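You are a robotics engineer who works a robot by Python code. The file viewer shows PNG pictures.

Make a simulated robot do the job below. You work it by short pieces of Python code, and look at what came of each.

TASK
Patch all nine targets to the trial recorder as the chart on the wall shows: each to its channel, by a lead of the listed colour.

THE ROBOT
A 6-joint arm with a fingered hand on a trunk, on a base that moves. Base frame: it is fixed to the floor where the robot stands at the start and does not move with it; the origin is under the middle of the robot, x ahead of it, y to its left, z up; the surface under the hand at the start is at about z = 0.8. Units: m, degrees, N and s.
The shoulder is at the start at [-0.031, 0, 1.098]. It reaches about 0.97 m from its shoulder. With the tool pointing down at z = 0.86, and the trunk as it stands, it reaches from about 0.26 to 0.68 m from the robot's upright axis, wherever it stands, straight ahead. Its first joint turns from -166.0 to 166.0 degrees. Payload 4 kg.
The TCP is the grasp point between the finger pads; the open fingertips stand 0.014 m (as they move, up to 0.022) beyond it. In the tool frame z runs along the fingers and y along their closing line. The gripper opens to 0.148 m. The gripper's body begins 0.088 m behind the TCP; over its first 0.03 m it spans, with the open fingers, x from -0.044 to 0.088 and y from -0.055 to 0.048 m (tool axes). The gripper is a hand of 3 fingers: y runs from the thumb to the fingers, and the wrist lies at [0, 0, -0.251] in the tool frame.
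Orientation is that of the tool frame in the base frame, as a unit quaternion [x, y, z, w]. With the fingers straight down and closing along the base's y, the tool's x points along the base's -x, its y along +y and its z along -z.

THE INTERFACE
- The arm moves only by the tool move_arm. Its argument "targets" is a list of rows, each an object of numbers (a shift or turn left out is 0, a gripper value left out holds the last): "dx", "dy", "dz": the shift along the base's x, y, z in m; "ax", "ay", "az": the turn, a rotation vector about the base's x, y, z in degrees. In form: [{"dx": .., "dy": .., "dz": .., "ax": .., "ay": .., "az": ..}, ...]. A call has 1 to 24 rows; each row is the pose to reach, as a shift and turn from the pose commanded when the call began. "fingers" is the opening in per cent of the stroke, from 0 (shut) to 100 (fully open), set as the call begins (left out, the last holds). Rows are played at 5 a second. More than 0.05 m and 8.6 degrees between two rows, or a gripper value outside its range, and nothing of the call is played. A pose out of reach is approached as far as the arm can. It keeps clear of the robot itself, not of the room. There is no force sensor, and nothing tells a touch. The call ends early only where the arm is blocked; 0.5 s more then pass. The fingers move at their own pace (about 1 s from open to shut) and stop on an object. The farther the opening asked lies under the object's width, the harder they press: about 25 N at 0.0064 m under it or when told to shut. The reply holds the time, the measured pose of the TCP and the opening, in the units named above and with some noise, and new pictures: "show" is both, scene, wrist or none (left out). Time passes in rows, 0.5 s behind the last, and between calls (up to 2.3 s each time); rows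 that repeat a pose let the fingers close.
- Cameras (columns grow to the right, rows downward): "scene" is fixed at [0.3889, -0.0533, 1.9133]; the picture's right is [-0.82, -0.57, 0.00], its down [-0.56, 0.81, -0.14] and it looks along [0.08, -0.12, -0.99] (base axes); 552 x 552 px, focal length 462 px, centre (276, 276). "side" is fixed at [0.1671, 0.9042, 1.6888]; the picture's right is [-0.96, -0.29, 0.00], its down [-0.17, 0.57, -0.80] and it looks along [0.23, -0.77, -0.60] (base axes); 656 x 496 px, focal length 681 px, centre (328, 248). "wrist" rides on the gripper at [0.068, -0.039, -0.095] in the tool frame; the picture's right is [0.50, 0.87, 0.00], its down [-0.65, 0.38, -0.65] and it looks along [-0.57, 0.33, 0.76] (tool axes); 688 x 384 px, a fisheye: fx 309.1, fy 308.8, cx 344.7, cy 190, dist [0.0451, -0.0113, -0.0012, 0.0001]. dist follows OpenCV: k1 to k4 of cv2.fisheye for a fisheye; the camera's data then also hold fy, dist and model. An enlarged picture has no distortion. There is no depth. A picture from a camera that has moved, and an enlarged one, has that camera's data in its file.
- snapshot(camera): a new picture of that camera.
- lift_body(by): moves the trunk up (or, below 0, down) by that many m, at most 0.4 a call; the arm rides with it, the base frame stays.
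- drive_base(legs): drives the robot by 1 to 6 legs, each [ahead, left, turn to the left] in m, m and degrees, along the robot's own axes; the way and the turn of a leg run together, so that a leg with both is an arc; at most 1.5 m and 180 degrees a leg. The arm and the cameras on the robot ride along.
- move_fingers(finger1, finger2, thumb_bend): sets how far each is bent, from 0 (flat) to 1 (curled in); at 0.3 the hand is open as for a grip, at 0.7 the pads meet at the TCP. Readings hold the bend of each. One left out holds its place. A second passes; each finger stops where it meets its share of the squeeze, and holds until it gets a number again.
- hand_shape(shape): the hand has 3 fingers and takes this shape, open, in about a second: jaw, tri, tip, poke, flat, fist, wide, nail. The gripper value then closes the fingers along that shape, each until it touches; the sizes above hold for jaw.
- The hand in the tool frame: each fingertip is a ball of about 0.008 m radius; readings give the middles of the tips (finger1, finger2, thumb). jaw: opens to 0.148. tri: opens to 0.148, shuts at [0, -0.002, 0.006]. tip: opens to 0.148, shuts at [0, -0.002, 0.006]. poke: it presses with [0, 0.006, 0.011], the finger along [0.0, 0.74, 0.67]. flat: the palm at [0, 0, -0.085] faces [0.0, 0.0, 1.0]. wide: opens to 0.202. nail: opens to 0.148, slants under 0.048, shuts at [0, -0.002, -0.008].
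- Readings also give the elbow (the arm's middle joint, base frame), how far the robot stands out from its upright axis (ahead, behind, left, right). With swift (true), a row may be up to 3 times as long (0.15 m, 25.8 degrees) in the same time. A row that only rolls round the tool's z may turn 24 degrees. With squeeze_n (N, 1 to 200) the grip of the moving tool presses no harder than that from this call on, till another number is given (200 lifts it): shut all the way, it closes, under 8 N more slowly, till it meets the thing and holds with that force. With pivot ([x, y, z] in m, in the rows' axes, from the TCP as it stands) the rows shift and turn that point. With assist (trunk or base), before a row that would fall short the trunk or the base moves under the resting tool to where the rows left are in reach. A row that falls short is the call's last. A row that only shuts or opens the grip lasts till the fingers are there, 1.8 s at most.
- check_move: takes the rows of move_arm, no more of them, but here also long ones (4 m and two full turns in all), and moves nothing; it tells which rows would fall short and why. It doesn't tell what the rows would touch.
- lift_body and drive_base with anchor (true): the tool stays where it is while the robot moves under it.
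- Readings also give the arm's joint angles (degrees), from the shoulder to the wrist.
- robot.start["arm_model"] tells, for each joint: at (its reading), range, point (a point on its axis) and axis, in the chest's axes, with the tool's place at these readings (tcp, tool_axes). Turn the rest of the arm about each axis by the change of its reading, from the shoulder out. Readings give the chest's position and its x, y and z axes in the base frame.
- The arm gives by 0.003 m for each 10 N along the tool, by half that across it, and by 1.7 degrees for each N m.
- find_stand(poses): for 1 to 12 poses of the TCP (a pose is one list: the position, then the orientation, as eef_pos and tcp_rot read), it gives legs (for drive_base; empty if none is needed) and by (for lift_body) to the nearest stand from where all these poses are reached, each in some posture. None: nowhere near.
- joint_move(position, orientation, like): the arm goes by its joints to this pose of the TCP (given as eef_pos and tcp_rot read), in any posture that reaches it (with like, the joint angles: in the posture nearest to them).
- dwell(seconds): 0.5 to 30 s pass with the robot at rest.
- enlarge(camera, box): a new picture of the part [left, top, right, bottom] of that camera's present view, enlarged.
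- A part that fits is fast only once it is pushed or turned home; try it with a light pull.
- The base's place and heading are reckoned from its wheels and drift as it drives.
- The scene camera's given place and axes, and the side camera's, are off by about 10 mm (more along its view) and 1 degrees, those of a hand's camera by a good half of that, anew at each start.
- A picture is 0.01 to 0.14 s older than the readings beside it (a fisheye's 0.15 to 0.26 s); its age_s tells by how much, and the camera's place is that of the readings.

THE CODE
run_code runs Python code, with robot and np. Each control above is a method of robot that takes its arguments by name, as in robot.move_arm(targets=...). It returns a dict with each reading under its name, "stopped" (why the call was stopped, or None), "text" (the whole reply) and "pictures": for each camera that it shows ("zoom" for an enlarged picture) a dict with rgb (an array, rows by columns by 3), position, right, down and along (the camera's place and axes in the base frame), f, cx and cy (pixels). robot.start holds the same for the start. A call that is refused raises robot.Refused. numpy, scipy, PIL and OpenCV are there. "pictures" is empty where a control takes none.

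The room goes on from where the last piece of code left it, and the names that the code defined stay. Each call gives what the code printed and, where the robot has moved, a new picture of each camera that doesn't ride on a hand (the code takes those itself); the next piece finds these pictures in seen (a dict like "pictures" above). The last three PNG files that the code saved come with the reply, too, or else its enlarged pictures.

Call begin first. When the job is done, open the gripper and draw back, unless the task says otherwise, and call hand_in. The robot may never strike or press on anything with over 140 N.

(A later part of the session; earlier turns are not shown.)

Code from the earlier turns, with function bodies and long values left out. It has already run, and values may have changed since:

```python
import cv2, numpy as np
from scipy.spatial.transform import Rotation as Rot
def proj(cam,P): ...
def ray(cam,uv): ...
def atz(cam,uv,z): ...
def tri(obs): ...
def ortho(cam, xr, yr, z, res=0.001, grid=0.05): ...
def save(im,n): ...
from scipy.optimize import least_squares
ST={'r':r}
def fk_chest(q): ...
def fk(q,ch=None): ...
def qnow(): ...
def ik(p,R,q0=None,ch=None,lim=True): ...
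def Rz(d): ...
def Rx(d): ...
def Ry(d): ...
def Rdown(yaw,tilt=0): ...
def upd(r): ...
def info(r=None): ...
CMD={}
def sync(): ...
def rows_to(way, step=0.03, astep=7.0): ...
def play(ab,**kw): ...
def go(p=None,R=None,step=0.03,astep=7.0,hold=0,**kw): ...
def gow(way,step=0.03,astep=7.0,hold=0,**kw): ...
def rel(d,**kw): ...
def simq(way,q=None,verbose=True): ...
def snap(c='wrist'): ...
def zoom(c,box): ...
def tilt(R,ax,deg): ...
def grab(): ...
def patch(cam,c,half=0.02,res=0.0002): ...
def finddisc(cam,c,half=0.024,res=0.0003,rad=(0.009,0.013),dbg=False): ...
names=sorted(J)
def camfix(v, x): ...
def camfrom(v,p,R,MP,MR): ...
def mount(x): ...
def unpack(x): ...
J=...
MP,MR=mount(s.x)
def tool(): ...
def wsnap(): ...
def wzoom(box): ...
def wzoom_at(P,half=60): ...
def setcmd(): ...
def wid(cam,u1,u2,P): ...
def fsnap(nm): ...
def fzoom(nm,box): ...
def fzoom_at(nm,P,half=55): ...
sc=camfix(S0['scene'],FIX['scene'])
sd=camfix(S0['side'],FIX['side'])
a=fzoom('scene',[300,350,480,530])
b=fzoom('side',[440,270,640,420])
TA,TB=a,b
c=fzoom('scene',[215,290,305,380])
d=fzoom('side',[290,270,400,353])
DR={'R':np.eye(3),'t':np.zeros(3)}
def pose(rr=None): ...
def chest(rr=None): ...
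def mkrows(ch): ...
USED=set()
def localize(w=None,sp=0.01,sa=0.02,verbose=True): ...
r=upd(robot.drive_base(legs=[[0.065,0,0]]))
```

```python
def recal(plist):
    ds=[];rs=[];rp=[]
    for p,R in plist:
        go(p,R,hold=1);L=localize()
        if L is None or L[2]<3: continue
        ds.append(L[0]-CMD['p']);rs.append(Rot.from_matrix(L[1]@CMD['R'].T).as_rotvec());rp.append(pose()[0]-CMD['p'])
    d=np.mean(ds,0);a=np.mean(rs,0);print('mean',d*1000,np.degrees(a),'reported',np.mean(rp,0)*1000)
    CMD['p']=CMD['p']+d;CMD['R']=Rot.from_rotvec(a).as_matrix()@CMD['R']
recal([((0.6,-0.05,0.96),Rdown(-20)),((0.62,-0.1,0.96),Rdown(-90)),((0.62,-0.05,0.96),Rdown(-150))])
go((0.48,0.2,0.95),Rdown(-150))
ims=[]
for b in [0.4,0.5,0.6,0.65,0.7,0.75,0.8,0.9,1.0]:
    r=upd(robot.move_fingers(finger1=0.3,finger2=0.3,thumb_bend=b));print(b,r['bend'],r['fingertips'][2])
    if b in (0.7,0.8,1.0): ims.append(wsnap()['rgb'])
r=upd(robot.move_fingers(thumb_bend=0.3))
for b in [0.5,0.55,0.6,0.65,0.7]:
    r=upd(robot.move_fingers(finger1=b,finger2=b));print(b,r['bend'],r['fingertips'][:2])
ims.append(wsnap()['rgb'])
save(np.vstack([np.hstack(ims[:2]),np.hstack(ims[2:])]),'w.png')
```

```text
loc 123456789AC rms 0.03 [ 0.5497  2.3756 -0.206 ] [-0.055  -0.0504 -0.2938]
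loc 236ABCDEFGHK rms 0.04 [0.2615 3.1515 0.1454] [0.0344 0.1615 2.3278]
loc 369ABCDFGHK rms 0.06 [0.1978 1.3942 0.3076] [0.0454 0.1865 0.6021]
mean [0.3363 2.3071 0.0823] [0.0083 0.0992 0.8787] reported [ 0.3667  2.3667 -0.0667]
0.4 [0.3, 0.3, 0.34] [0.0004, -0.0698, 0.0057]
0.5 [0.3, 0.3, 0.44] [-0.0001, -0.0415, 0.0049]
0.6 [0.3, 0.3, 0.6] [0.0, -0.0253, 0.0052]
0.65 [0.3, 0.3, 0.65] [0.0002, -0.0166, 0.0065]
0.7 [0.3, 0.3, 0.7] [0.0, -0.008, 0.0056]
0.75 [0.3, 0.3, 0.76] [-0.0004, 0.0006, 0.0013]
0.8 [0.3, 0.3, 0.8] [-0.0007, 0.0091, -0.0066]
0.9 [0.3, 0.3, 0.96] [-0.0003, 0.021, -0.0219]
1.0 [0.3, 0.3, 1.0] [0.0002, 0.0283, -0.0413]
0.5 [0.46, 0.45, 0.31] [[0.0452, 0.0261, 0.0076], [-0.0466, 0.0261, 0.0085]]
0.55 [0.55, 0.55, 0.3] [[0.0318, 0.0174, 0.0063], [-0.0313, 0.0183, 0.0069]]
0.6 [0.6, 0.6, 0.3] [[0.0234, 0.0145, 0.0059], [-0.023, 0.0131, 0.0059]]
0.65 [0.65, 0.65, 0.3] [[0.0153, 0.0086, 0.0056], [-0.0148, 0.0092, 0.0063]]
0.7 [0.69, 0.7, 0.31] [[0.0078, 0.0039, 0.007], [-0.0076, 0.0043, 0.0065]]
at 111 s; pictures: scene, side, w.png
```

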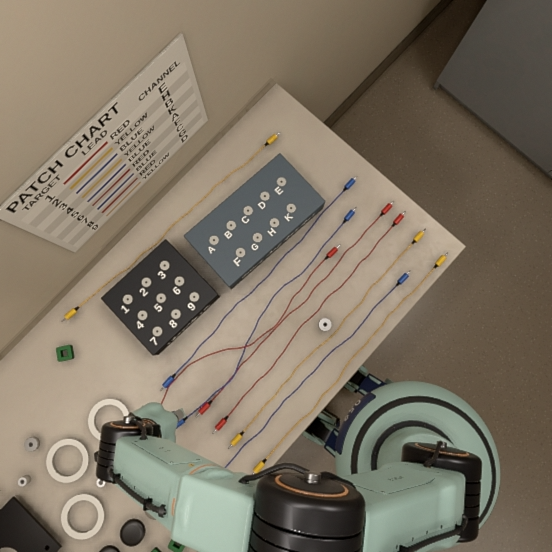

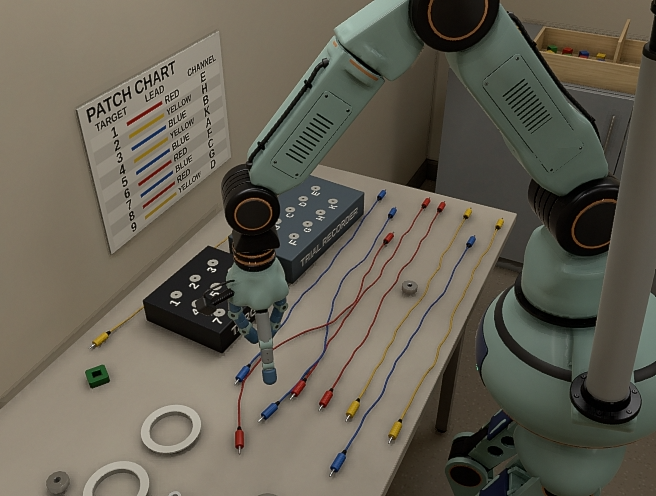

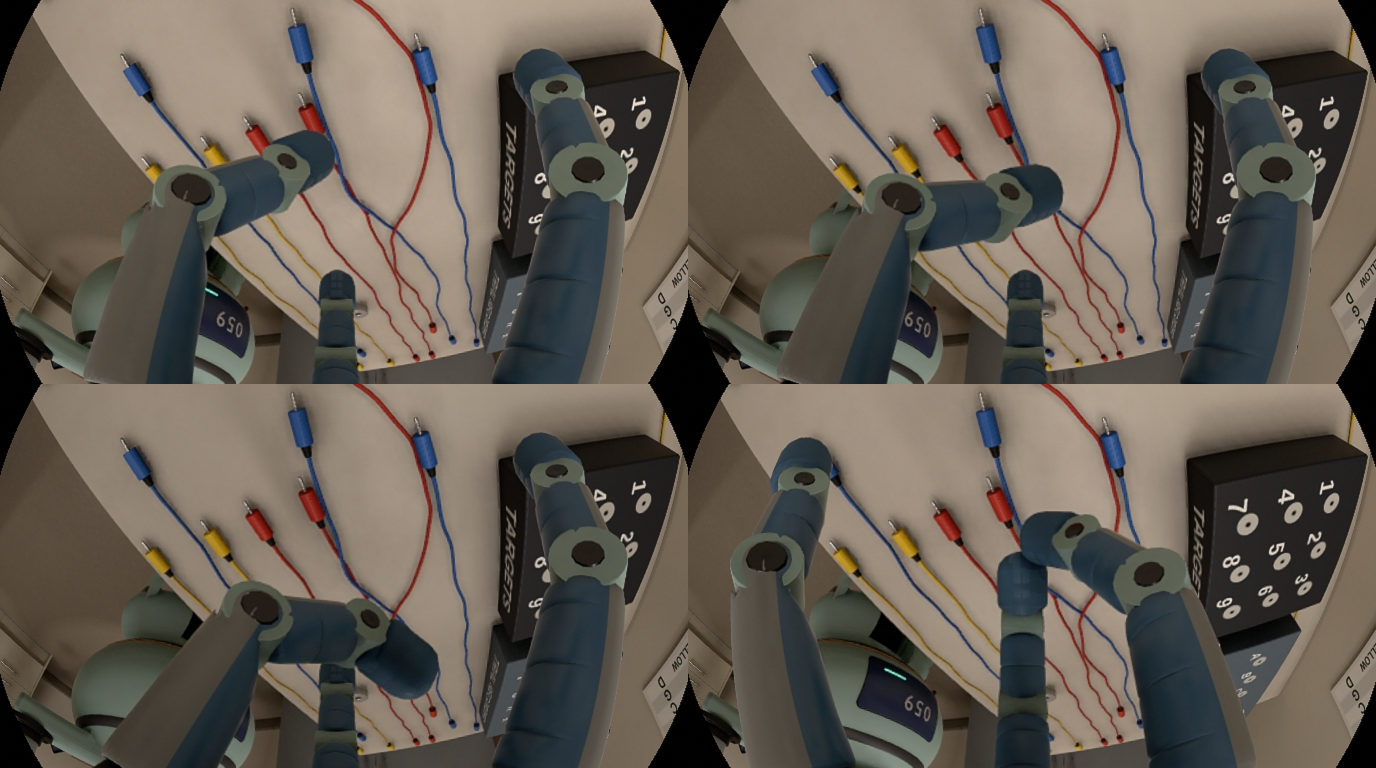

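```python
CMD['R']=Rot.from_rotvec(np.radians([-0.008,-0.099,-0.8787+0.1])).as_matrix()@CMD['R']
ZP=0.807
def cmask(im,col):
    h=cv2.cvtColor(im,cv2.COLOR_RGB2HSV).astype(int);H,S,V=h[...,0],h[...,1],h[...,2]
    if col=='r': return ((H<8)|(H>172))&(S>140)&(V>35)
    if col=='y': return (H>15)&(H<35)&(S>150)&(V>50)
    if col=='b': return (H>103)&(H<120)&(S>165)&(V>55)
def findplug(cam,c,a,col,half=0.045,res=0.0002,z=ZP,show=None):
    c=np.array([c[0],c[1],z]);im,g=patch(cam,c,half,res)
    m=cmask(im,col).astype(np.uint8);m=cv2.morphologyEx(m,cv2.MORPH_CLOSE,np.ones((9,9),np.uint8))
    k=int(0.009/res)|1;m=cv2.morphologyEx(m,cv2.MORPH_OPEN,cv2.getStructuringElement(cv2.MORPH_ELLIPSE,(k,k)))
    n,lab,st,cen=cv2.connectedComponentsWithStats(m);best=None
    for i in range(1,n):
        P=np.array([c[0]+g[0]+cen[i][1]*res,c[1]+g[0]+cen[i][0]*res,z])
        if st[i,4]*res*res>2e-4 and (best is None or np.linalg.norm(P-c)<np.linalg.norm(best[0]-c)): best=(P,i)
    if best is None: print('plug not found');return None
    P,i=best;pts=np.argwhere(lab==i)*res+g[0]+c[:2]
    ev,V=np.linalg.eigh(np.cov(pts.T));d=V[:,1]
    for it in range(3):   # refine the axis from the middle slices
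        nrm=np.array([-d[1],d[0]]);s_=(pts-P[:2])@d;t_=(pts-P[:2])@nrm;ss=np.arange(-0.007,0.0071,0.001)
        mid=[(t_[np.abs(s_-x)<0.0005].max()+t_[np.abs(s_-x)<0.0005].min())/2 for x in ss]
        k1=np.polyfit(ss,mid,1);d=d+k1[0]*nrm;d/=np.linalg.norm(d)
    if d@np.array(a[:2])<0:d=-d
    d=np.r_[d,0];area=st[i,4]*res*res*1e6
    if show:
        im=im.copy()
        px=lambda Q:(int((Q[1]-c[1]-g[0])/res),int((Q[0]-c[0]-g[0])/res))
        cv2.line(im,px(P-0.024*d),px(P+0.028*d),(0,255,0),1);cv2.circle(im,px(P),3,(0,255,0),1);save(np.ascontiguousarray(im[::-1,::-1]),show)
    print('plug',P,'dir %.1f'%np.degrees(np.arctan2(d[1],d[0])),'area %.0f'%area)
    return P,d
def Rpick(a,al):
    a=np.array([a[0],a[1],0.]);a/=np.linalg.norm(a);dn=np.array([0,0,-1.]);s,c=np.sin(np.radians(al)),np.cos(np.radians(al))
    z=s*a+c*dn;y=-c*a+s*dn;return np.c_[np.cross(y,z),y,z]
PIN=np.array([0,0.0087,0.006])
def pickpose(c,a,al=45,s=0.033,h=0.8095):
    R=Rpick(a,al);P=np.array(c)-a*(s-0.028);P[2]=h;return P-R@PIN,R
def fing(a=None,b=None,t=None):
    kw={}
    if a is not None: kw['finger1']=a
    if b is not None: kw['finger2']=b
    if t is not None: kw['thumb_bend']=t
    r=upd(robot.move_fingers(**kw));return r
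def tips(): return np.array(ST['r']['fingertips'])
def ptips(s=''): print(s,ST['r']['bend'],(tips()*1000).round(1).tolist())
c,a=findplug(sc,(0.49,0.29),(-0.36,0.93),'r')
fing(0.6,0.6,0.45)
p,R=pickpose(c,a)
way=[(p+[0,0,0.08],R),(p+[0,0,0.025],R)]
simq(way+[(p,R)]);gow(way,hold=3)
w=wsnap();z=wzoom_at(c,80);c,a=findplug(z,c,a,'r',show='o.png');save(w['rgb'],'w.png')
s1=fzoom_at('side',c+[0,0,0.03],70);save(s1['rgb'],'s.png');ptips()
```

```text
plug [0.4898 0.2906 0.807 ] dir 113.4 area 329
simq worst 0.0 end [-13.  56.  93.  58.  53.  32.] min [-22.  29.  93.  11.  39.  32.] max [-13.  56. 108.  58.  56.  76.]
plug not found
Traceback (most recent call last):
  File "code17", line 51, in <module>
    w=wsnap();z=wzoom_at(c,80);c,a=findplug(z,c,a,'r',show='o.png');save(w['rgb'],'w.png')
                               ^^^
TypeError: cannot unpack non-iterable NoneType object
at 114 s; pictures: scene, side, 144_zoom.png
```

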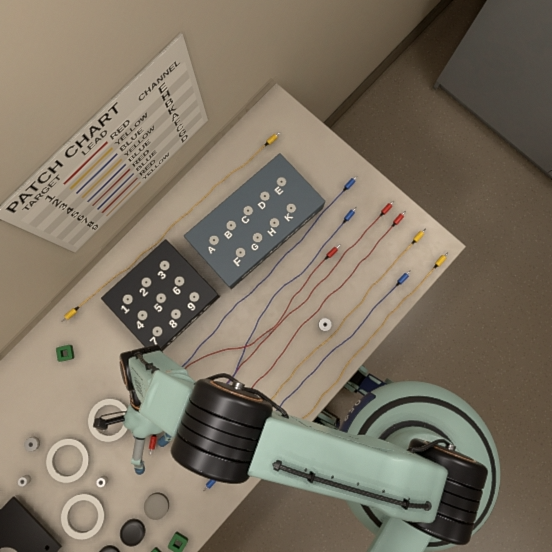

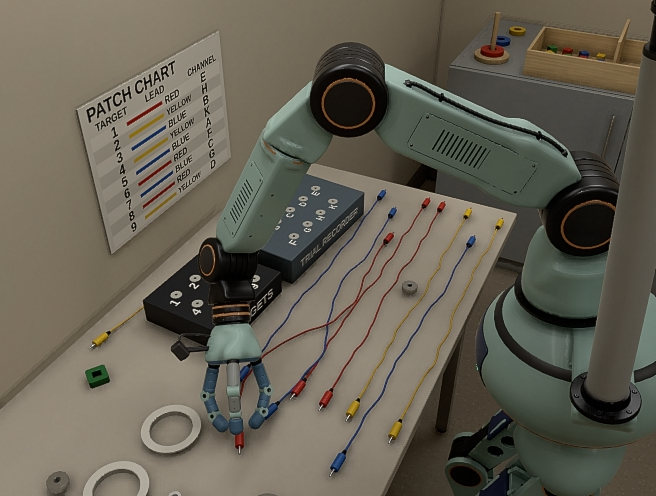

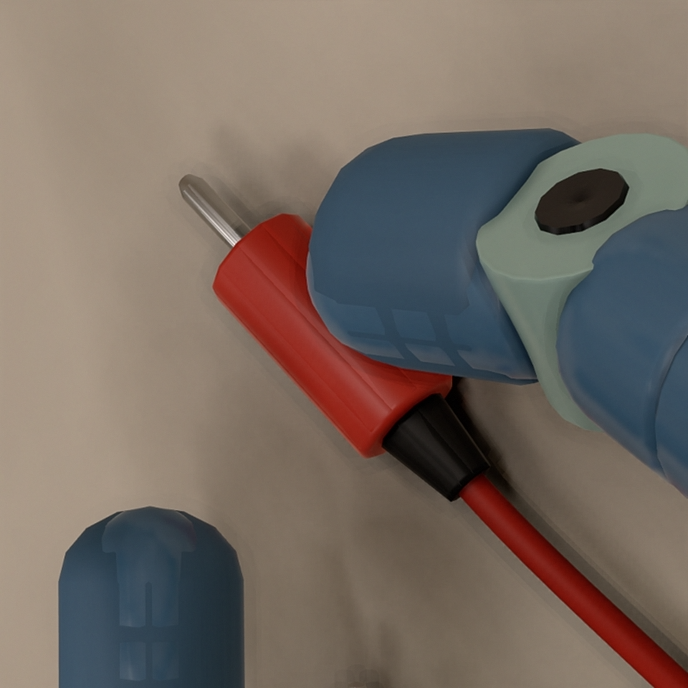

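```python
fing(0.45,0.45,0.45)
z=wzoom_at(c,80);c,a=findplug(z,c,a,'r',show='o.png')
fing(0.6,0.6,0.45)
p,R=pickpose(c,a)
go(p+[0,0,0.004],R,step=0.008,hold=2,squeeze_n=8);ptips();print((pose()[0]-CMD['p'])*1000)
s1=fzoom_at('side',c+[0,0,0.02],55);w1=wzoom_at(c,80)
save(np.hstack([s1['rgb'],cv2.resize(w1['rgb'],(496,496))]),'s.png')
```

```text
plug [0.4904 0.294  0.807 ] dir 113.1 area 427
 [0.6, 0.6, 0.45] [[23.6, 12.5, 6.1], [-23.6, 13.4, 6.4], [0.7, -53.6, 6.1]]
[ 0.314  -2.1455  1.1055]
at 118 s; pictures: scene, side, o.png, s.png
```

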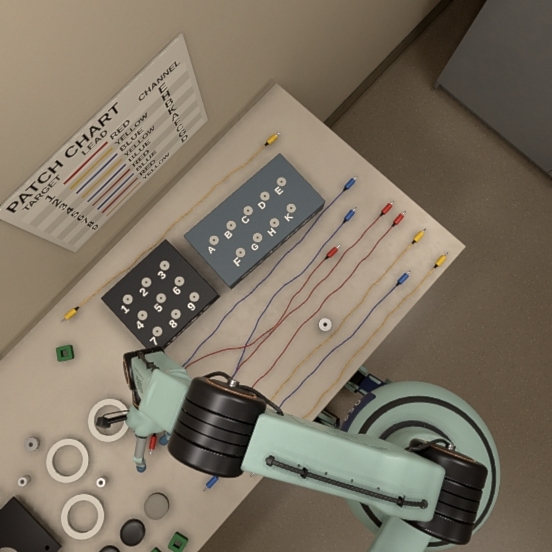

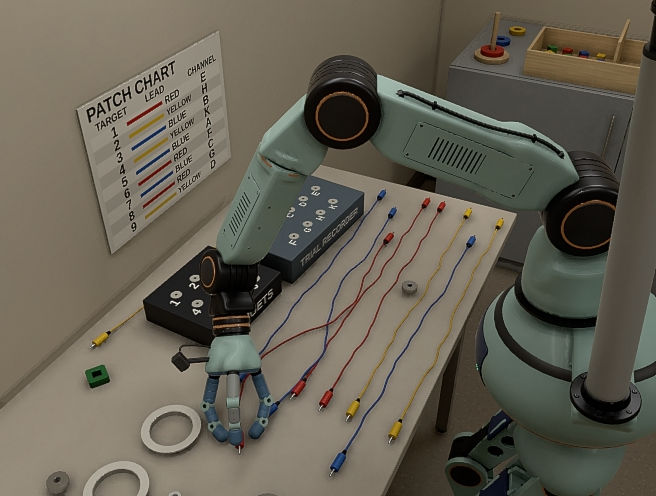

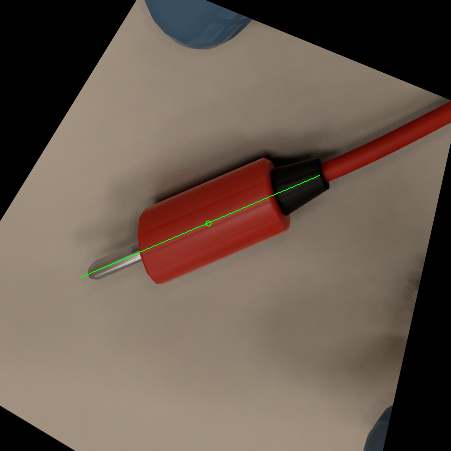

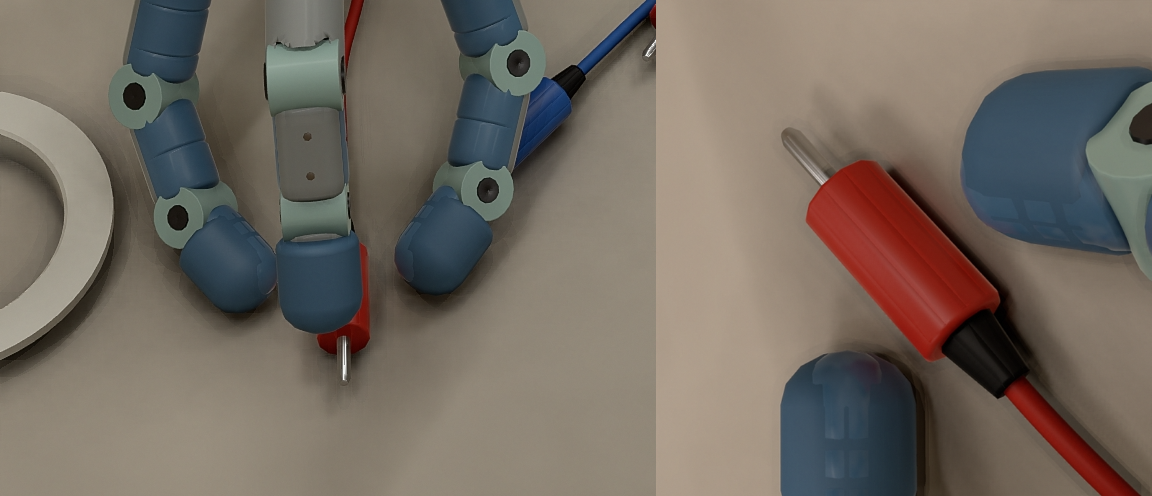

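```python
def duo(P,name='s.png',hs=45,hw=80):
    s1=fzoom_at('side',P,hs);w1=wzoom_at(P,hw)
    im=np.hstack([s1['rgb'],cv2.resize(w1['rgb'],(496,496),interpolation=cv2.INTER_AREA)])
    if name: save(im,name)
    return s1,w1,im
def err(): 
    p,R=pose();return ((p-CMD['p'])*1000).round(1),np.degrees(Rot.from_matrix(R@CMD['R'].T).as_rotvec()).round(2)
fing(0.62,0.62);ptips();print(err())
for dz in [0.002,0.0]:
    go(p+[0,0,dz],R,hold=2);ptips();print(err())
fing(0.7,0.7);ptips();print(err());print(ST['r']['text'])
duo(c+[0,0,0.01]);
```

```text
[0.62, 0.62, 0.45] [[19.8, 10.8, 6.6], [-20.3, 11.4, 6.6], [0.7, -53.6, 6.1]]
(array([ 0.4, -2.1,  1.1]), array([-0.08,  0.27, -0.26]))
 [0.62, 0.62, 0.45] [[19.8, 10.8, 6.6], [-20.3, 11.4, 6.6], [0.7, -53.6, 6.1]]
(array([ 0.1, -1.8,  0.6]), array([-0.08,  0.27, -0.26]))
 [0.62, 0.62, 0.45] [[19.3, 10.7, 6.0], [-19.8, 10.4, 6.3], [0.7, -53.6, 6.1]]
(array([-0.4, -2. ,  1.6]), array([-0.08,  0.27, -0.26]))
 [0.64, 0.64, 0.45] [[15.6, 9.3, 6.8], [-14.9, 8.2, 7.2], [0.7, -53.6, 6.1]]
(array([-1. ,  0.4,  0.2]), array([-0.08,  0.27, -0.26]))
clock: 121.4
eef_pos: [0.4906, 0.2915, 0.8201]
tcp_rot: [0.906, 0.182, -0.078, -0.375]
width: 0.0503
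shape: fingers
bend: [0.64, 0.64, 0.45]
fingertips: [[0.0156, 0.0093, 0.0068], [-0.0149, 0.0082, 0.0072], [0.0007, -0.0536, 0.0061]]
joint angles: [-13.6, 56.0, 0.0, 93.5, 58.9, 52.7, 32.0]
elbow: [0.3909, 0.078, 1.2936]
trunk travel left (down, up): [-0.298, 0.019]
robot x, y, heading: [0.0653, 0.0022, -0.2]
stands out: [0.56, 0.26, 0.352, 0.26]
chest position: [0.0188, 0.0003, 1.1543]
chest axes: [[0.9948, -0.0002, -0.102], [0.0002, 1.0, 0.0], [0.102, 0.0, 0.9948]]
at 122 s; pictures: scene, side, s.png
```

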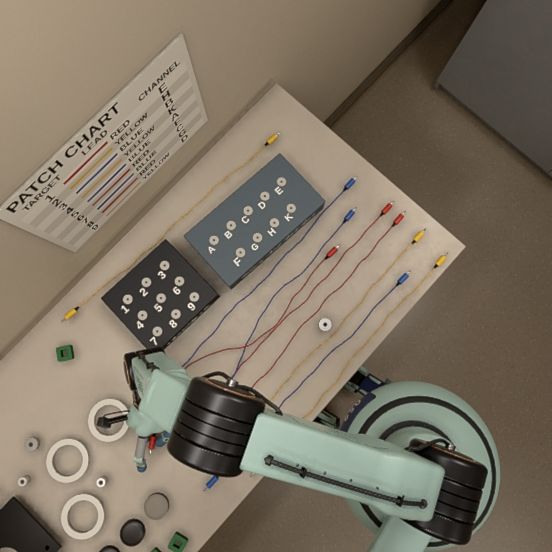

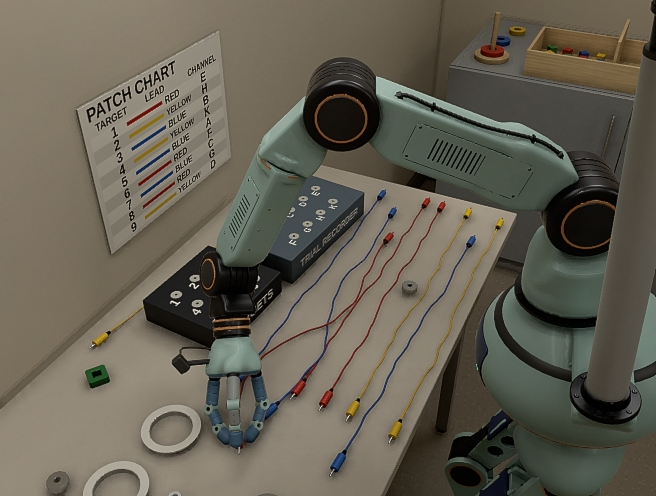

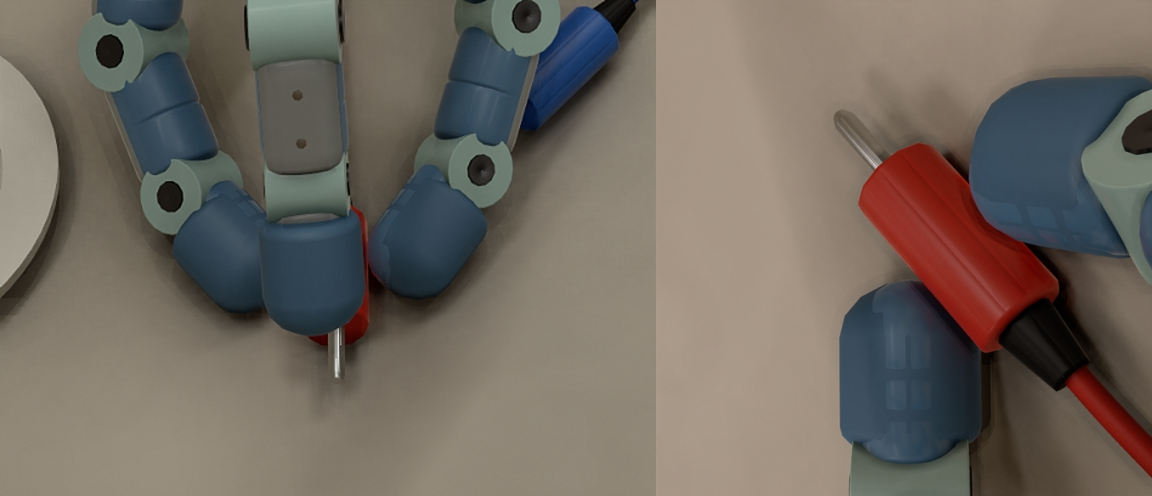

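```python
def Pw(t): return CMD['p']+CMD['R']@np.array(t,float)
rel((0,0,0.05),step=0.008,hold=2);ptips()
ims=[duo(Pw((0,0,0.015)),None)[2]]
for b in [0.6,0.65]:
    fing(t=b);ptips();ims.append(duo(Pw((0,0,0.015)),None)[2])
save(np.vstack(ims),'s.png')
```

```text
[0.64, 0.65, 0.45] [[15.6, 9.3, 6.8], [-14.9, 8.2, 7.2], [0.7, -53.6, 6.1]]
 [0.64, 0.65, 0.56] [[15.6, 9.3, 6.8], [-14.9, 8.2, 7.2], [0.1, -34.4, 5.1]]
 [0.64, 0.65, 0.65] [[15.6, 9.3, 6.8], [-14.9, 8.2, 7.2], [0.3, -17.8, 6.2]]
at 126 s; pictures: scene, side, s.png
```

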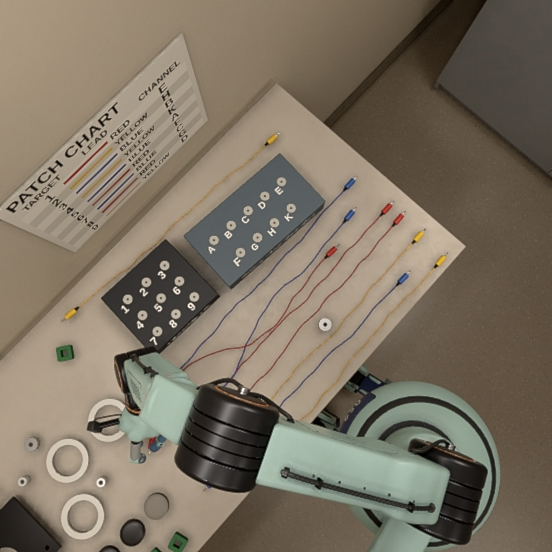

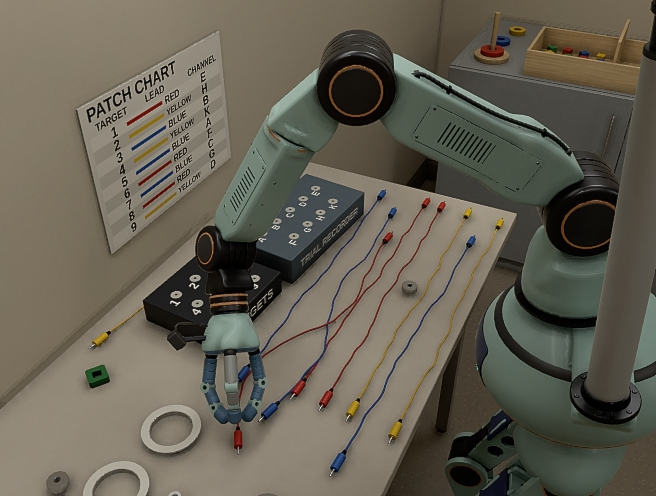

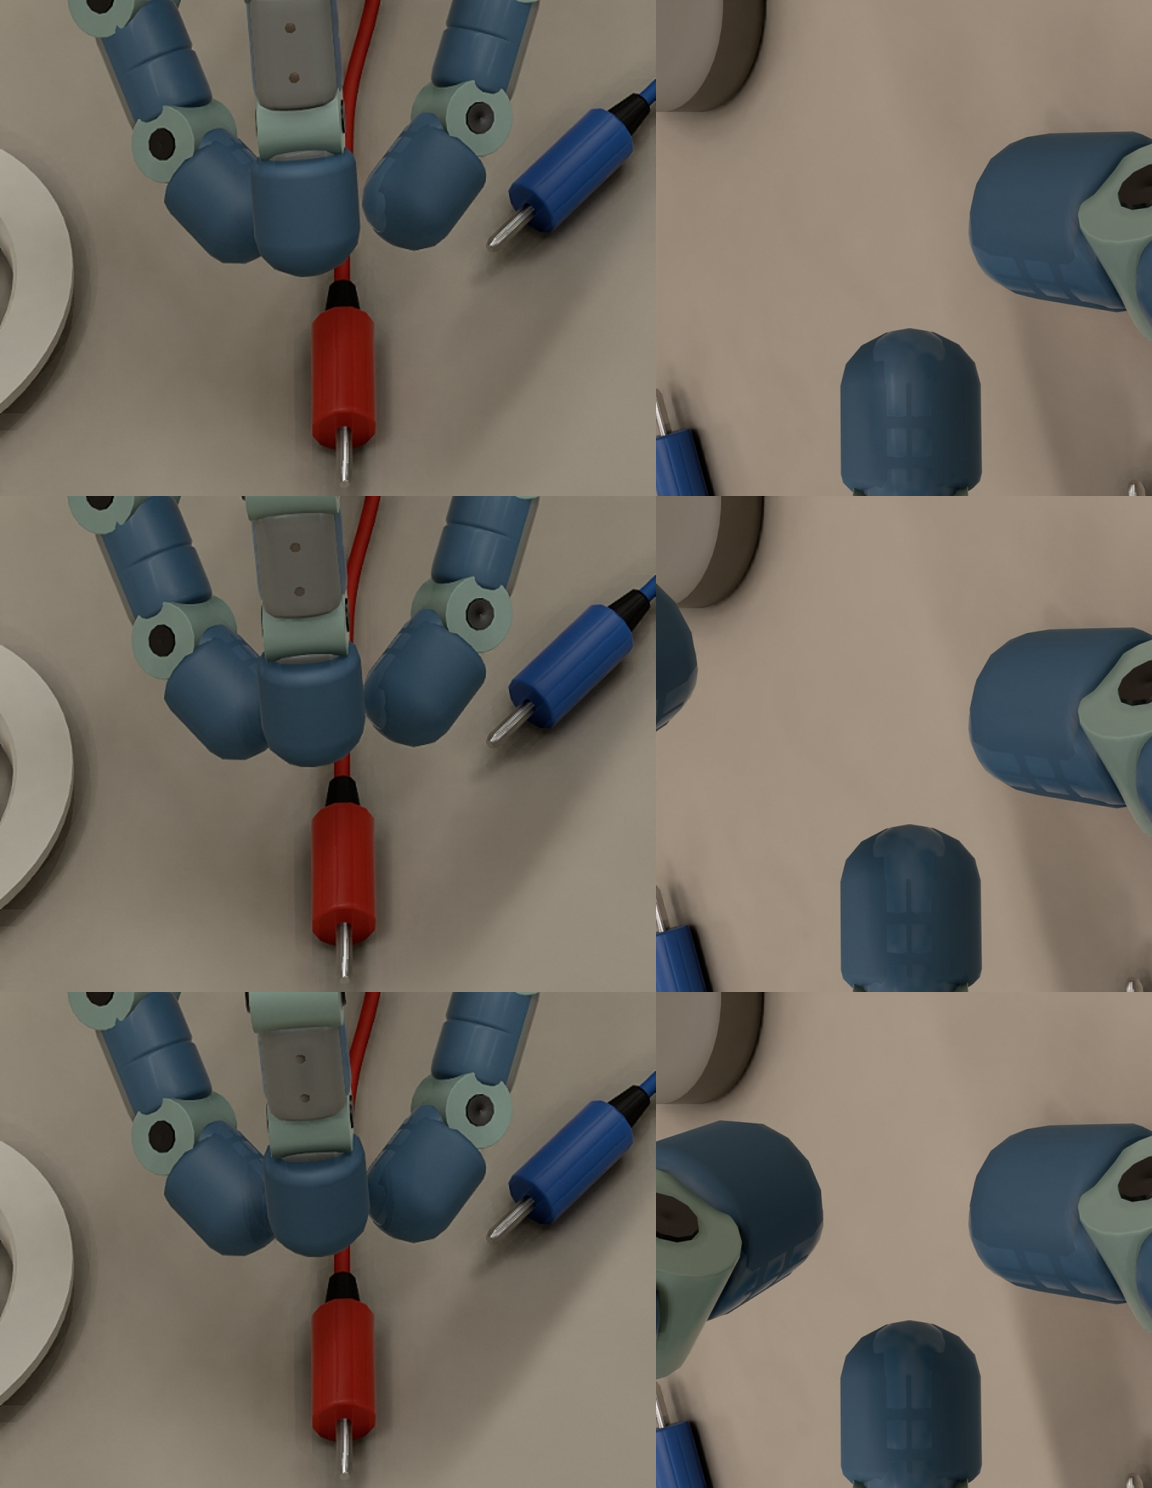

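```python
fing(0.45,0.45,0.45)
go(p+[0,0,0.025],R,hold=3,squeeze_n=20)
z=wzoom_at(c,80);c,a=findplug(z,c,a,'r',show='o.png')
fing(0.61,0.61)
p,R=pickpose(c,a)
go(p+[0,0,0.0015],R,step=0.008,hold=2);ptips();print(err())
fing(0.7,0.7);ptips();print(err())
fing(0.7,0.7);ptips();print(err())
ims=[duo(Pw((0,0,0.015)),None)[2]]
rel((0,0,0.02),step=0.005,hold=2);ptips()
ims.append(duo(Pw((0,0,0.015)),None)[2]);save(np.vstack(ims),'s.png')
```

```text
plug [0.4907 0.2947 0.807 ] dir 113.2 area 423
 [0.61, 0.61, 0.45] [[21.6, 12.2, 5.5], [-21.5, 12.6, 6.1], [0.7, -54.4, 5.7]]
(array([ 0. , -1.3,  0.4]), array([-0.08,  0.26, -0.41]))
 [0.66, 0.67, 0.45] [[12.3, 4.2, 8.0], [-10.7, 3.9, 8.4], [0.7, -54.4, 5.7]]
(array([ 0. , -1.2,  0.4]), array([-0.08,  0.26, -0.41]))
 [0.66, 0.66, 0.45] [[12.1, 6.8, 9.0], [-10.7, 7.1, 8.6], [0.7, -54.4, 5.7]]
(array([ 1.2, -1. ,  1.1]), array([-0.08,  0.26, -0.41]))
 [0.65, 0.66, 0.45] [[12.2, 8.7, 8.8], [-11.2, 8.4, 8.5], [0.7, -54.4, 5.7]]
at 135 s; pictures: scene, side, o.png, s.png
```

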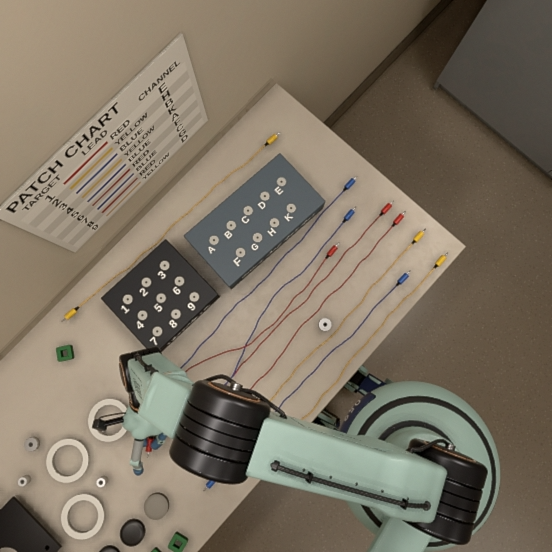

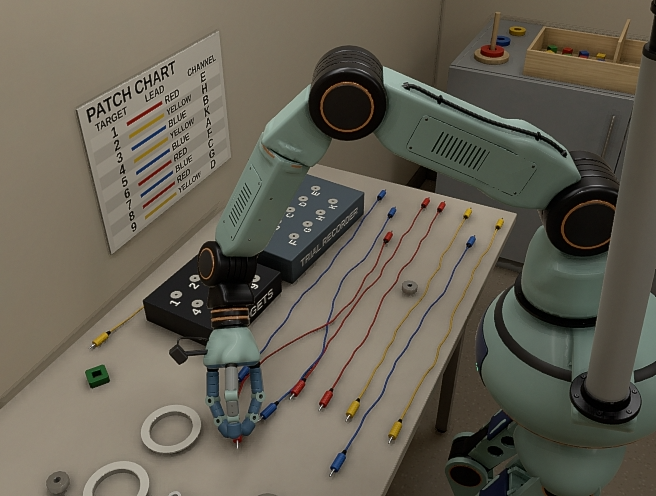

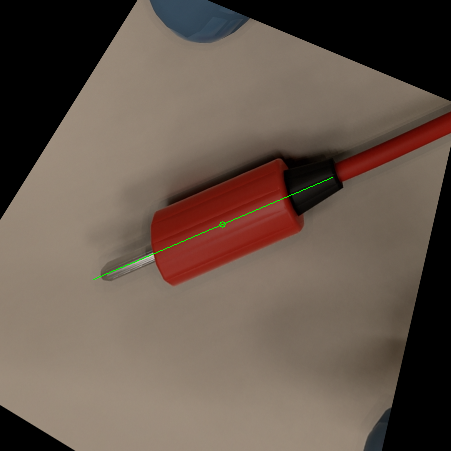

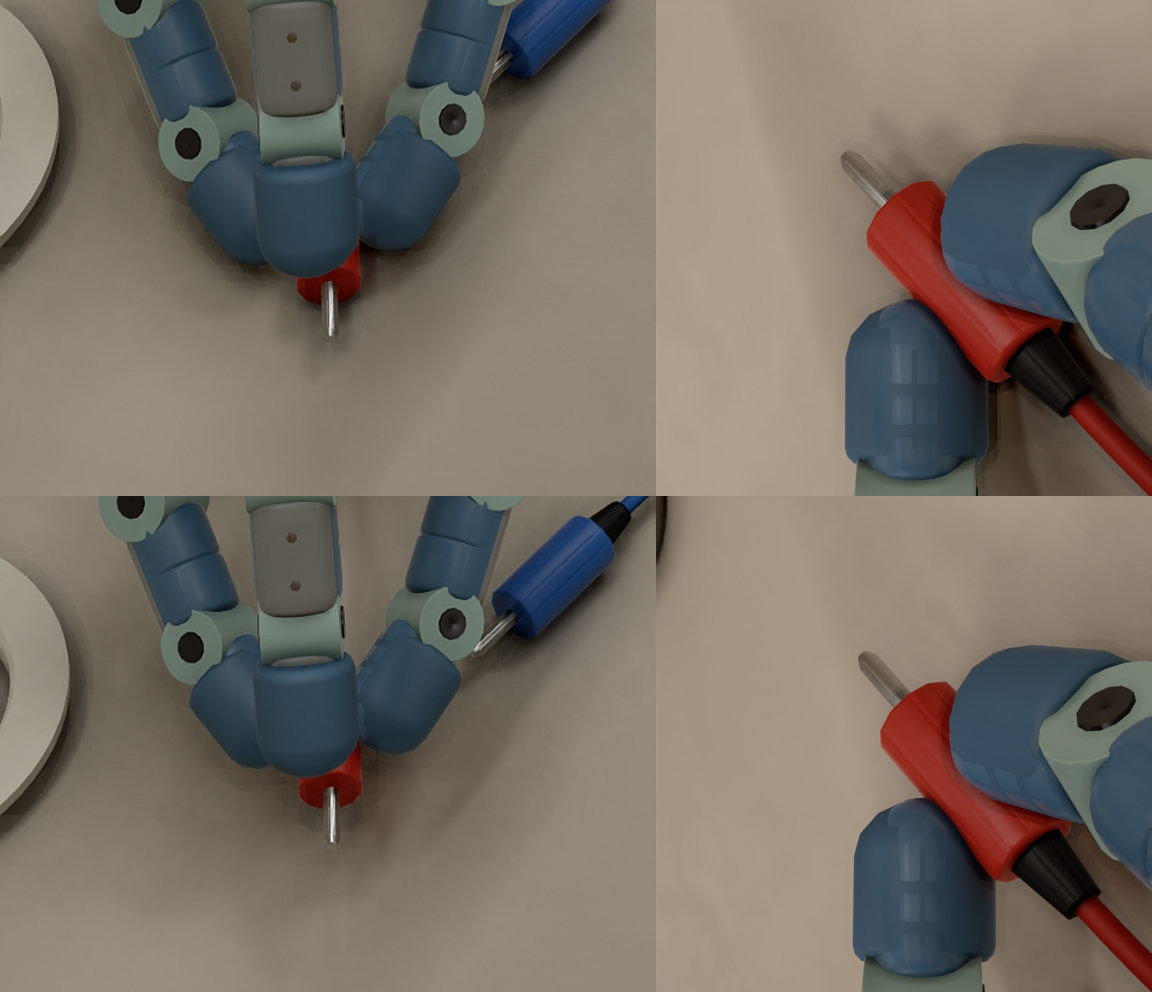

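```python
rel((0,0,0.02),step=0.005,hold=1);ptips()
ims=[];DD=[]
for b in [0.64,0.67,0.70]:
    fing(t=b);robot.dwell(seconds=0.5);ptips();d=duo(Pw((0,0,0.015)),None);DD.append(d);ims.append(d[2])
save(np.vstack(ims),'s.png')
```

```text
[0.65, 0.66, 0.45] [[12.2, 8.7, 8.8], [-11.2, 8.4, 8.5], [0.7, -54.4, 5.7]]
 [0.65, 0.66, 0.63] [[12.2, 8.7, 8.8], [-11.2, 8.4, 8.5], [0.6, -20.3, 5.5]]
 [0.65, 0.66, 0.67] [[12.2, 8.7, 8.8], [-11.2, 8.4, 8.5], [0.5, -13.2, 6.0]]
 [0.65, 0.66, 0.7] [[12.2, 8.7, 8.8], [-11.2, 8.4, 8.5], [0.2, -8.2, 6.1]]
at 140 s; pictures: scene, side, s.png
```

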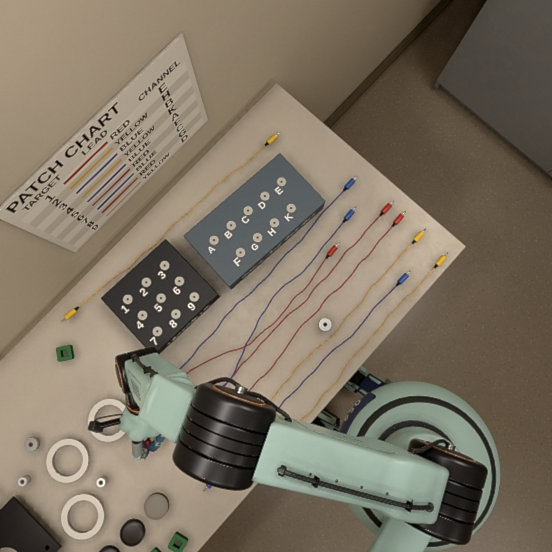

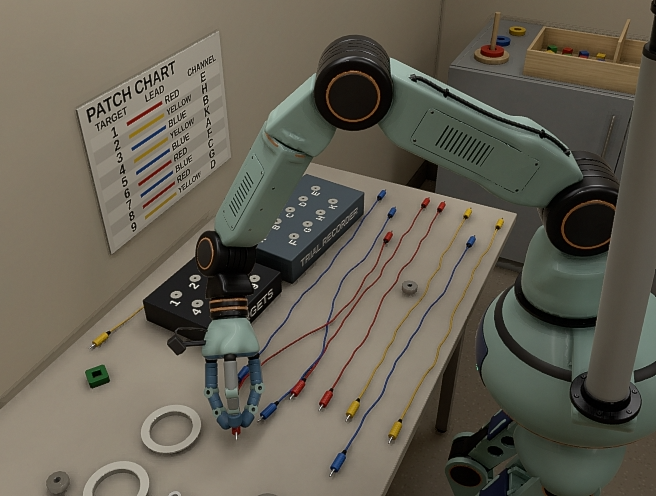

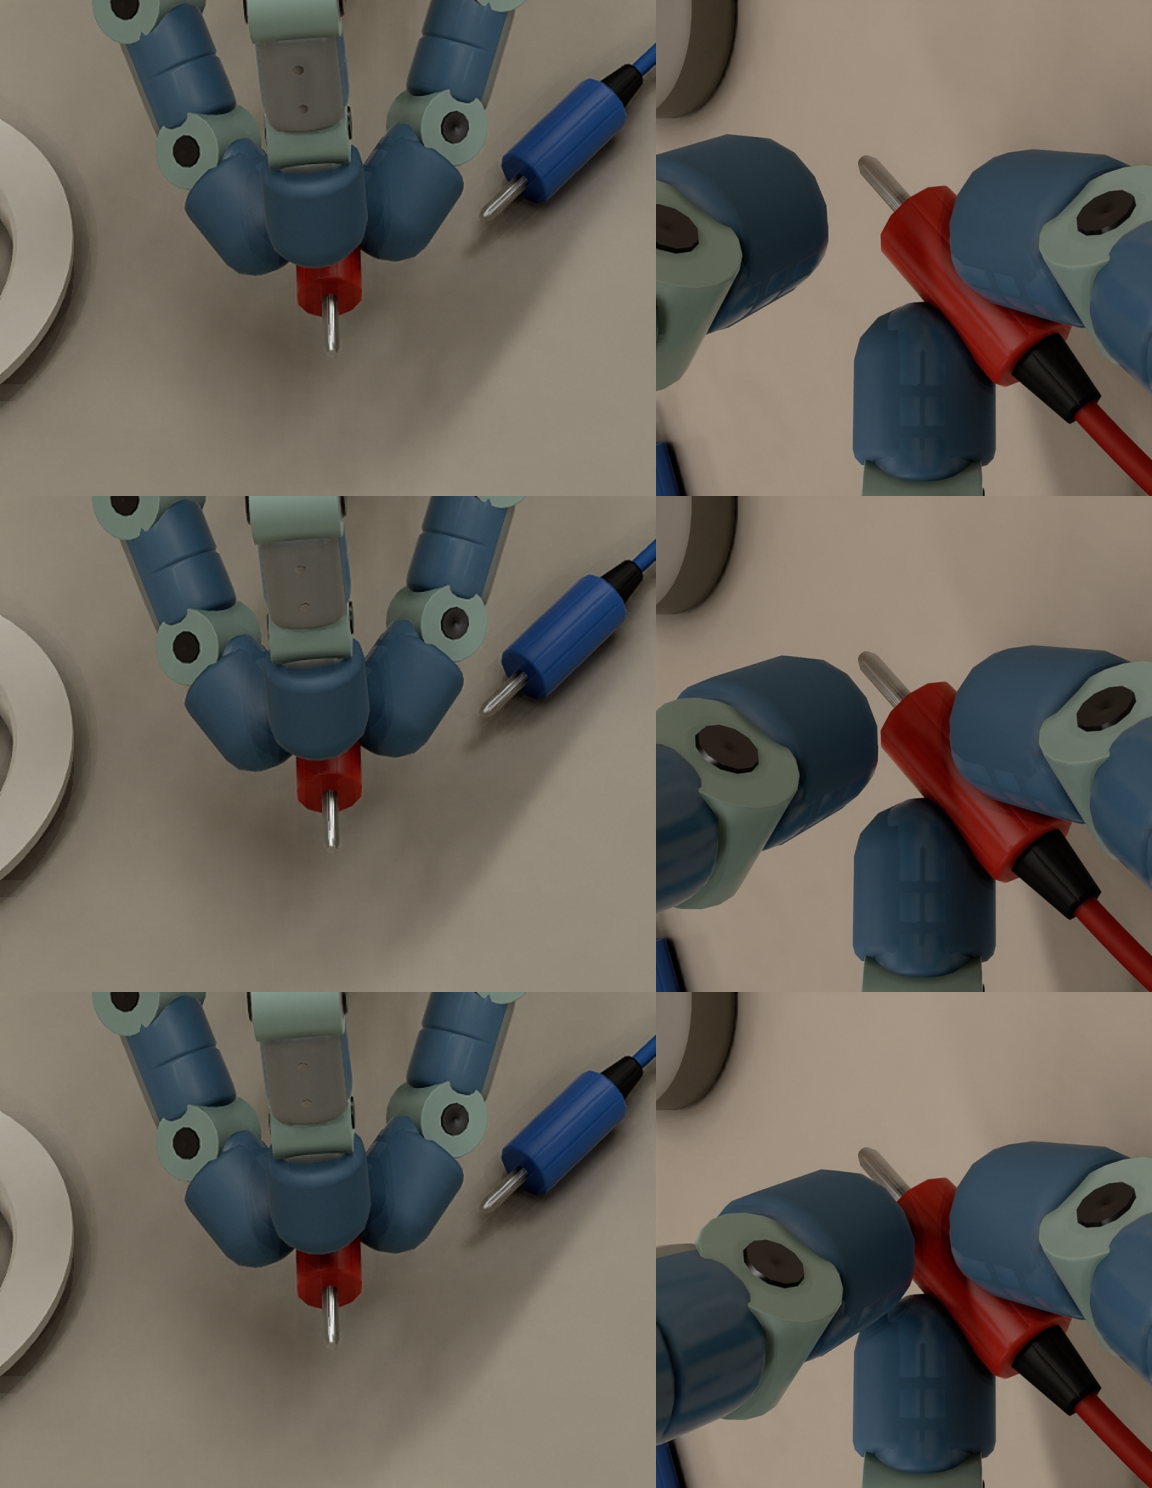

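```python
def frame(a):
    a=a/np.linalg.norm(a);u=np.cross(a,[1,0,0] if abs(a[0])<0.8 else [0,1,0]);u/=np.linalg.norm(u);return a,u,np.cross(a,u)
TH=np.linspace(0,2*np.pi,48,endpoint=False)
def ring(tip,a,s,r):
    a,u,v=frame(a);return tip-a*s+r*(np.outer(np.cos(TH),u)+np.outer(np.sin(TH),v))
RB=0.00688
def hull(cam,tip,a,part):
    rs={'body':[(0.014,RB-0.0004),(0.0145,RB),(0.0415,RB),(0.042,RB-0.0004)],'pin':[(0,0.0008),(0.002,0.0019),(0.014,0.0019)],'rel':[(0.042,0.0042),(0.052,0.0027)]}[part]
    P=np.vstack([ring(tip,a,s,r) for s,r in rs]);return cv2.convexHull(proj(cam,P).astype(np.float32))[:,0]
def overlay(cam,tip,a,im=None,colr=(0,255,0)):
    im=cam['rgb'].copy() if im is None else im
    for part in ['body','pin','rel']:
        cv2.polylines(im,[np.round((hull(cam,tip,a,part)-0.5)*16).astype(np.int32)],True,colr,1,cv2.LINE_AA,4)
    return im
def sdist(H,pts):
    H=H.astype(float);E=np.roll(H,-1,0)-H;L=np.linalg.norm(E,axis=1);k=L>1e-3;N=np.c_[E[k,1],-E[k,0]]/L[k,None]
    if ((H.mean(0)-H[k])*N).sum(1).mean()>0:N=-N
    return (pts@N.T-(H[k]*N).sum(1)).max(1)
s1,w1,_=DD[1]
k=688/496
tipw,e=tri([(s1,(333,848-496)),(w1,((862-656)*k,(655-496)*k))]);print(e)
print('tip in tool',CMD['R'].T@(tipw-CMD['p'])*1000)
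def onplane(cam,uv,p0,n):
    d=ray(cam,uv);return cam['position']+d*((p0-cam['position'])@n)/(d@n)
t1=onplane(w1,((862-656)*k,(655-496)*k),CMD['p'],CMD['R'][:,0]);t2=onplane(w1,((1082-656)*k,(900-496)*k),CMD['p'],CMD['R'][:,0])
T1=CMD['R'].T@(t1-CMD['p']);T2=CMD['R'].T@(t2-CMD['p']);print(T1*1000,T2*1000,np.linalg.norm(T1-T2),(T1-T2)/np.linalg.norm(T1-T2))
aa=(t1-t2)/np.linalg.norm(t1-t2)
save(np.hstack([overlay(s1,t1,aa),cv2.resize(overlay(w1,t1,aa),(496,496))]),'s.png')
```

```text
[0.00011218088541161435, 0.00011218088541152853]
tip in tool [-0.227 -8.34  34.97 ]
[-0.     -8.4015 34.7747] [ 0.     27.0578 -0.9693] 0.05034868959421298 [-0.     -0.7043  0.7099]
at 140 s; pictures: s.png
```

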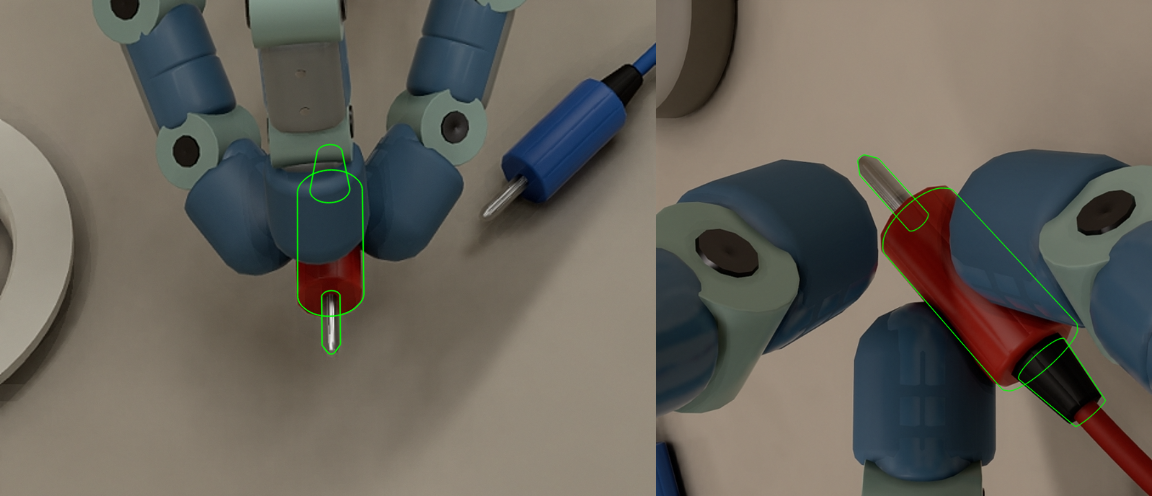

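```python
a1=np.array([0,1.,0])
way=[(np.array([0.48,0.25,0.89]),Rpick(a1,30)),(np.array([0.48,0.22,0.92]),Rpick(a1,-45))]
simq(way);gow(way,step=0.015,astep=5,hold=3);ptips()
s1,w1,im=duo(Pw((0,0,0.015)),None,hs=90);w=wsnap()
save(im,'s.png');save(w['rgb'],'w.png')
```

```text
simq worst 0.0 end [-42.  51.  83. -36.  79. 153.] min [-42.  33.  83. -36.  26.  38.] max [-14.  51. 115.  63.  79. 153.]
 [0.69, 0.69, 0.7] [[6.5, 9.6, 6.4], [-5.7, 9.2, 6.5], [0.2, -8.2, 6.1]]
at 146 s; pictures: scene, side, s.png, w.png
```

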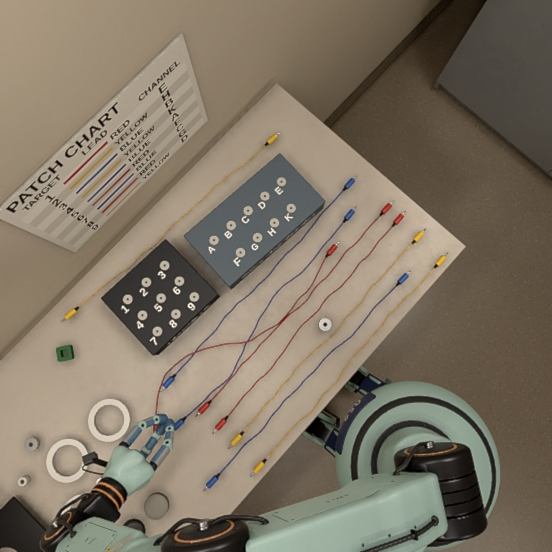

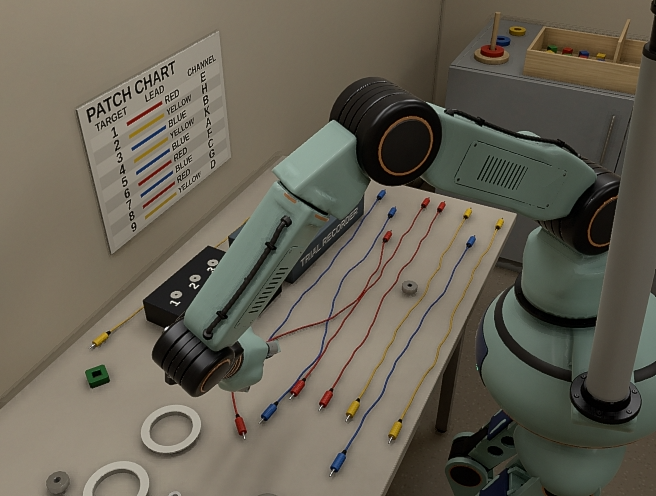

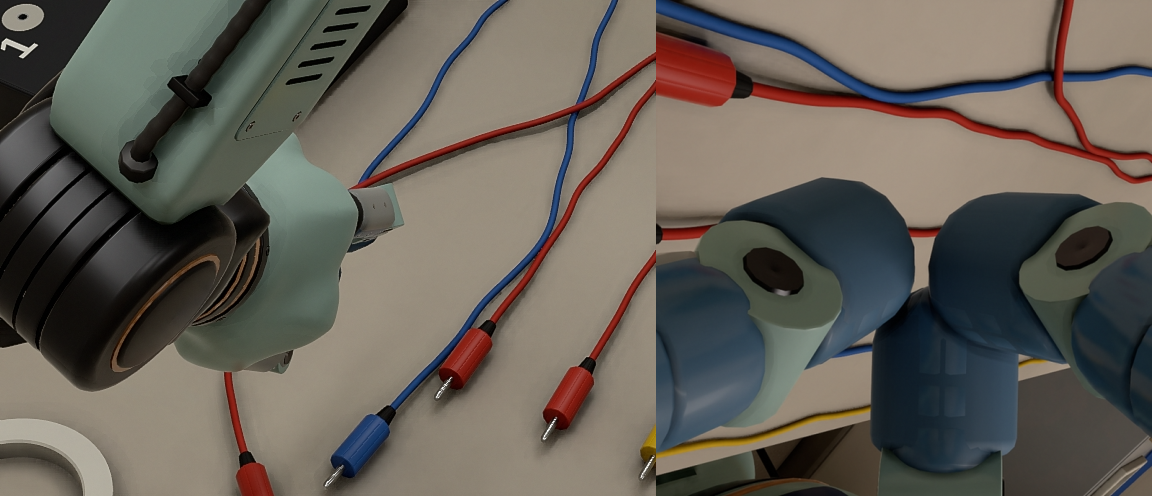

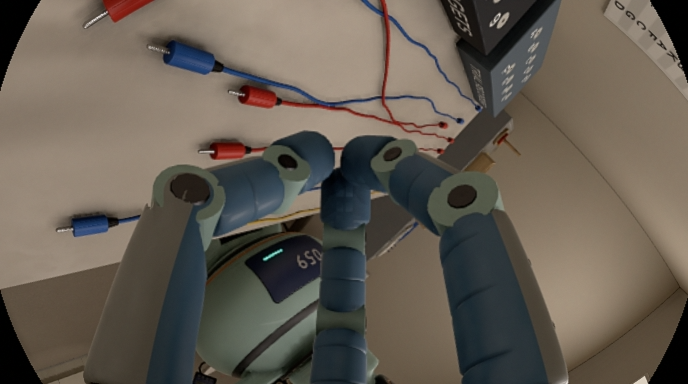

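```python
fing(0.45,0.45,0.45)
gow([(np.array([0.48,0.25,0.90]),Rpick(a1,40))],hold=3)
z=wzoom_at((0.485,0.27,0.807),110);save(wsnap()['rgb'],'w.png')
c,a=findplug(z,(0.485,0.27),(0,1),'r',show='o.png')
p,R=pickpose(c,a,s=0.035)
go(p+[0,0,0.025],R,hold=4)
z=wzoom_at(c,80);c,a=findplug(z,c,a,'r',show='o.png')
save(fzoom_at('side',c,90)['rgb'],'s.png')
```

```text
plug [0.4968 0.2692 0.807 ] dir 126.6 area 369
plug [0.4973 0.269  0.807 ] dir 126.4 area 425
at 152 s; pictures: scene, side, w.png, o.png, s.png
```

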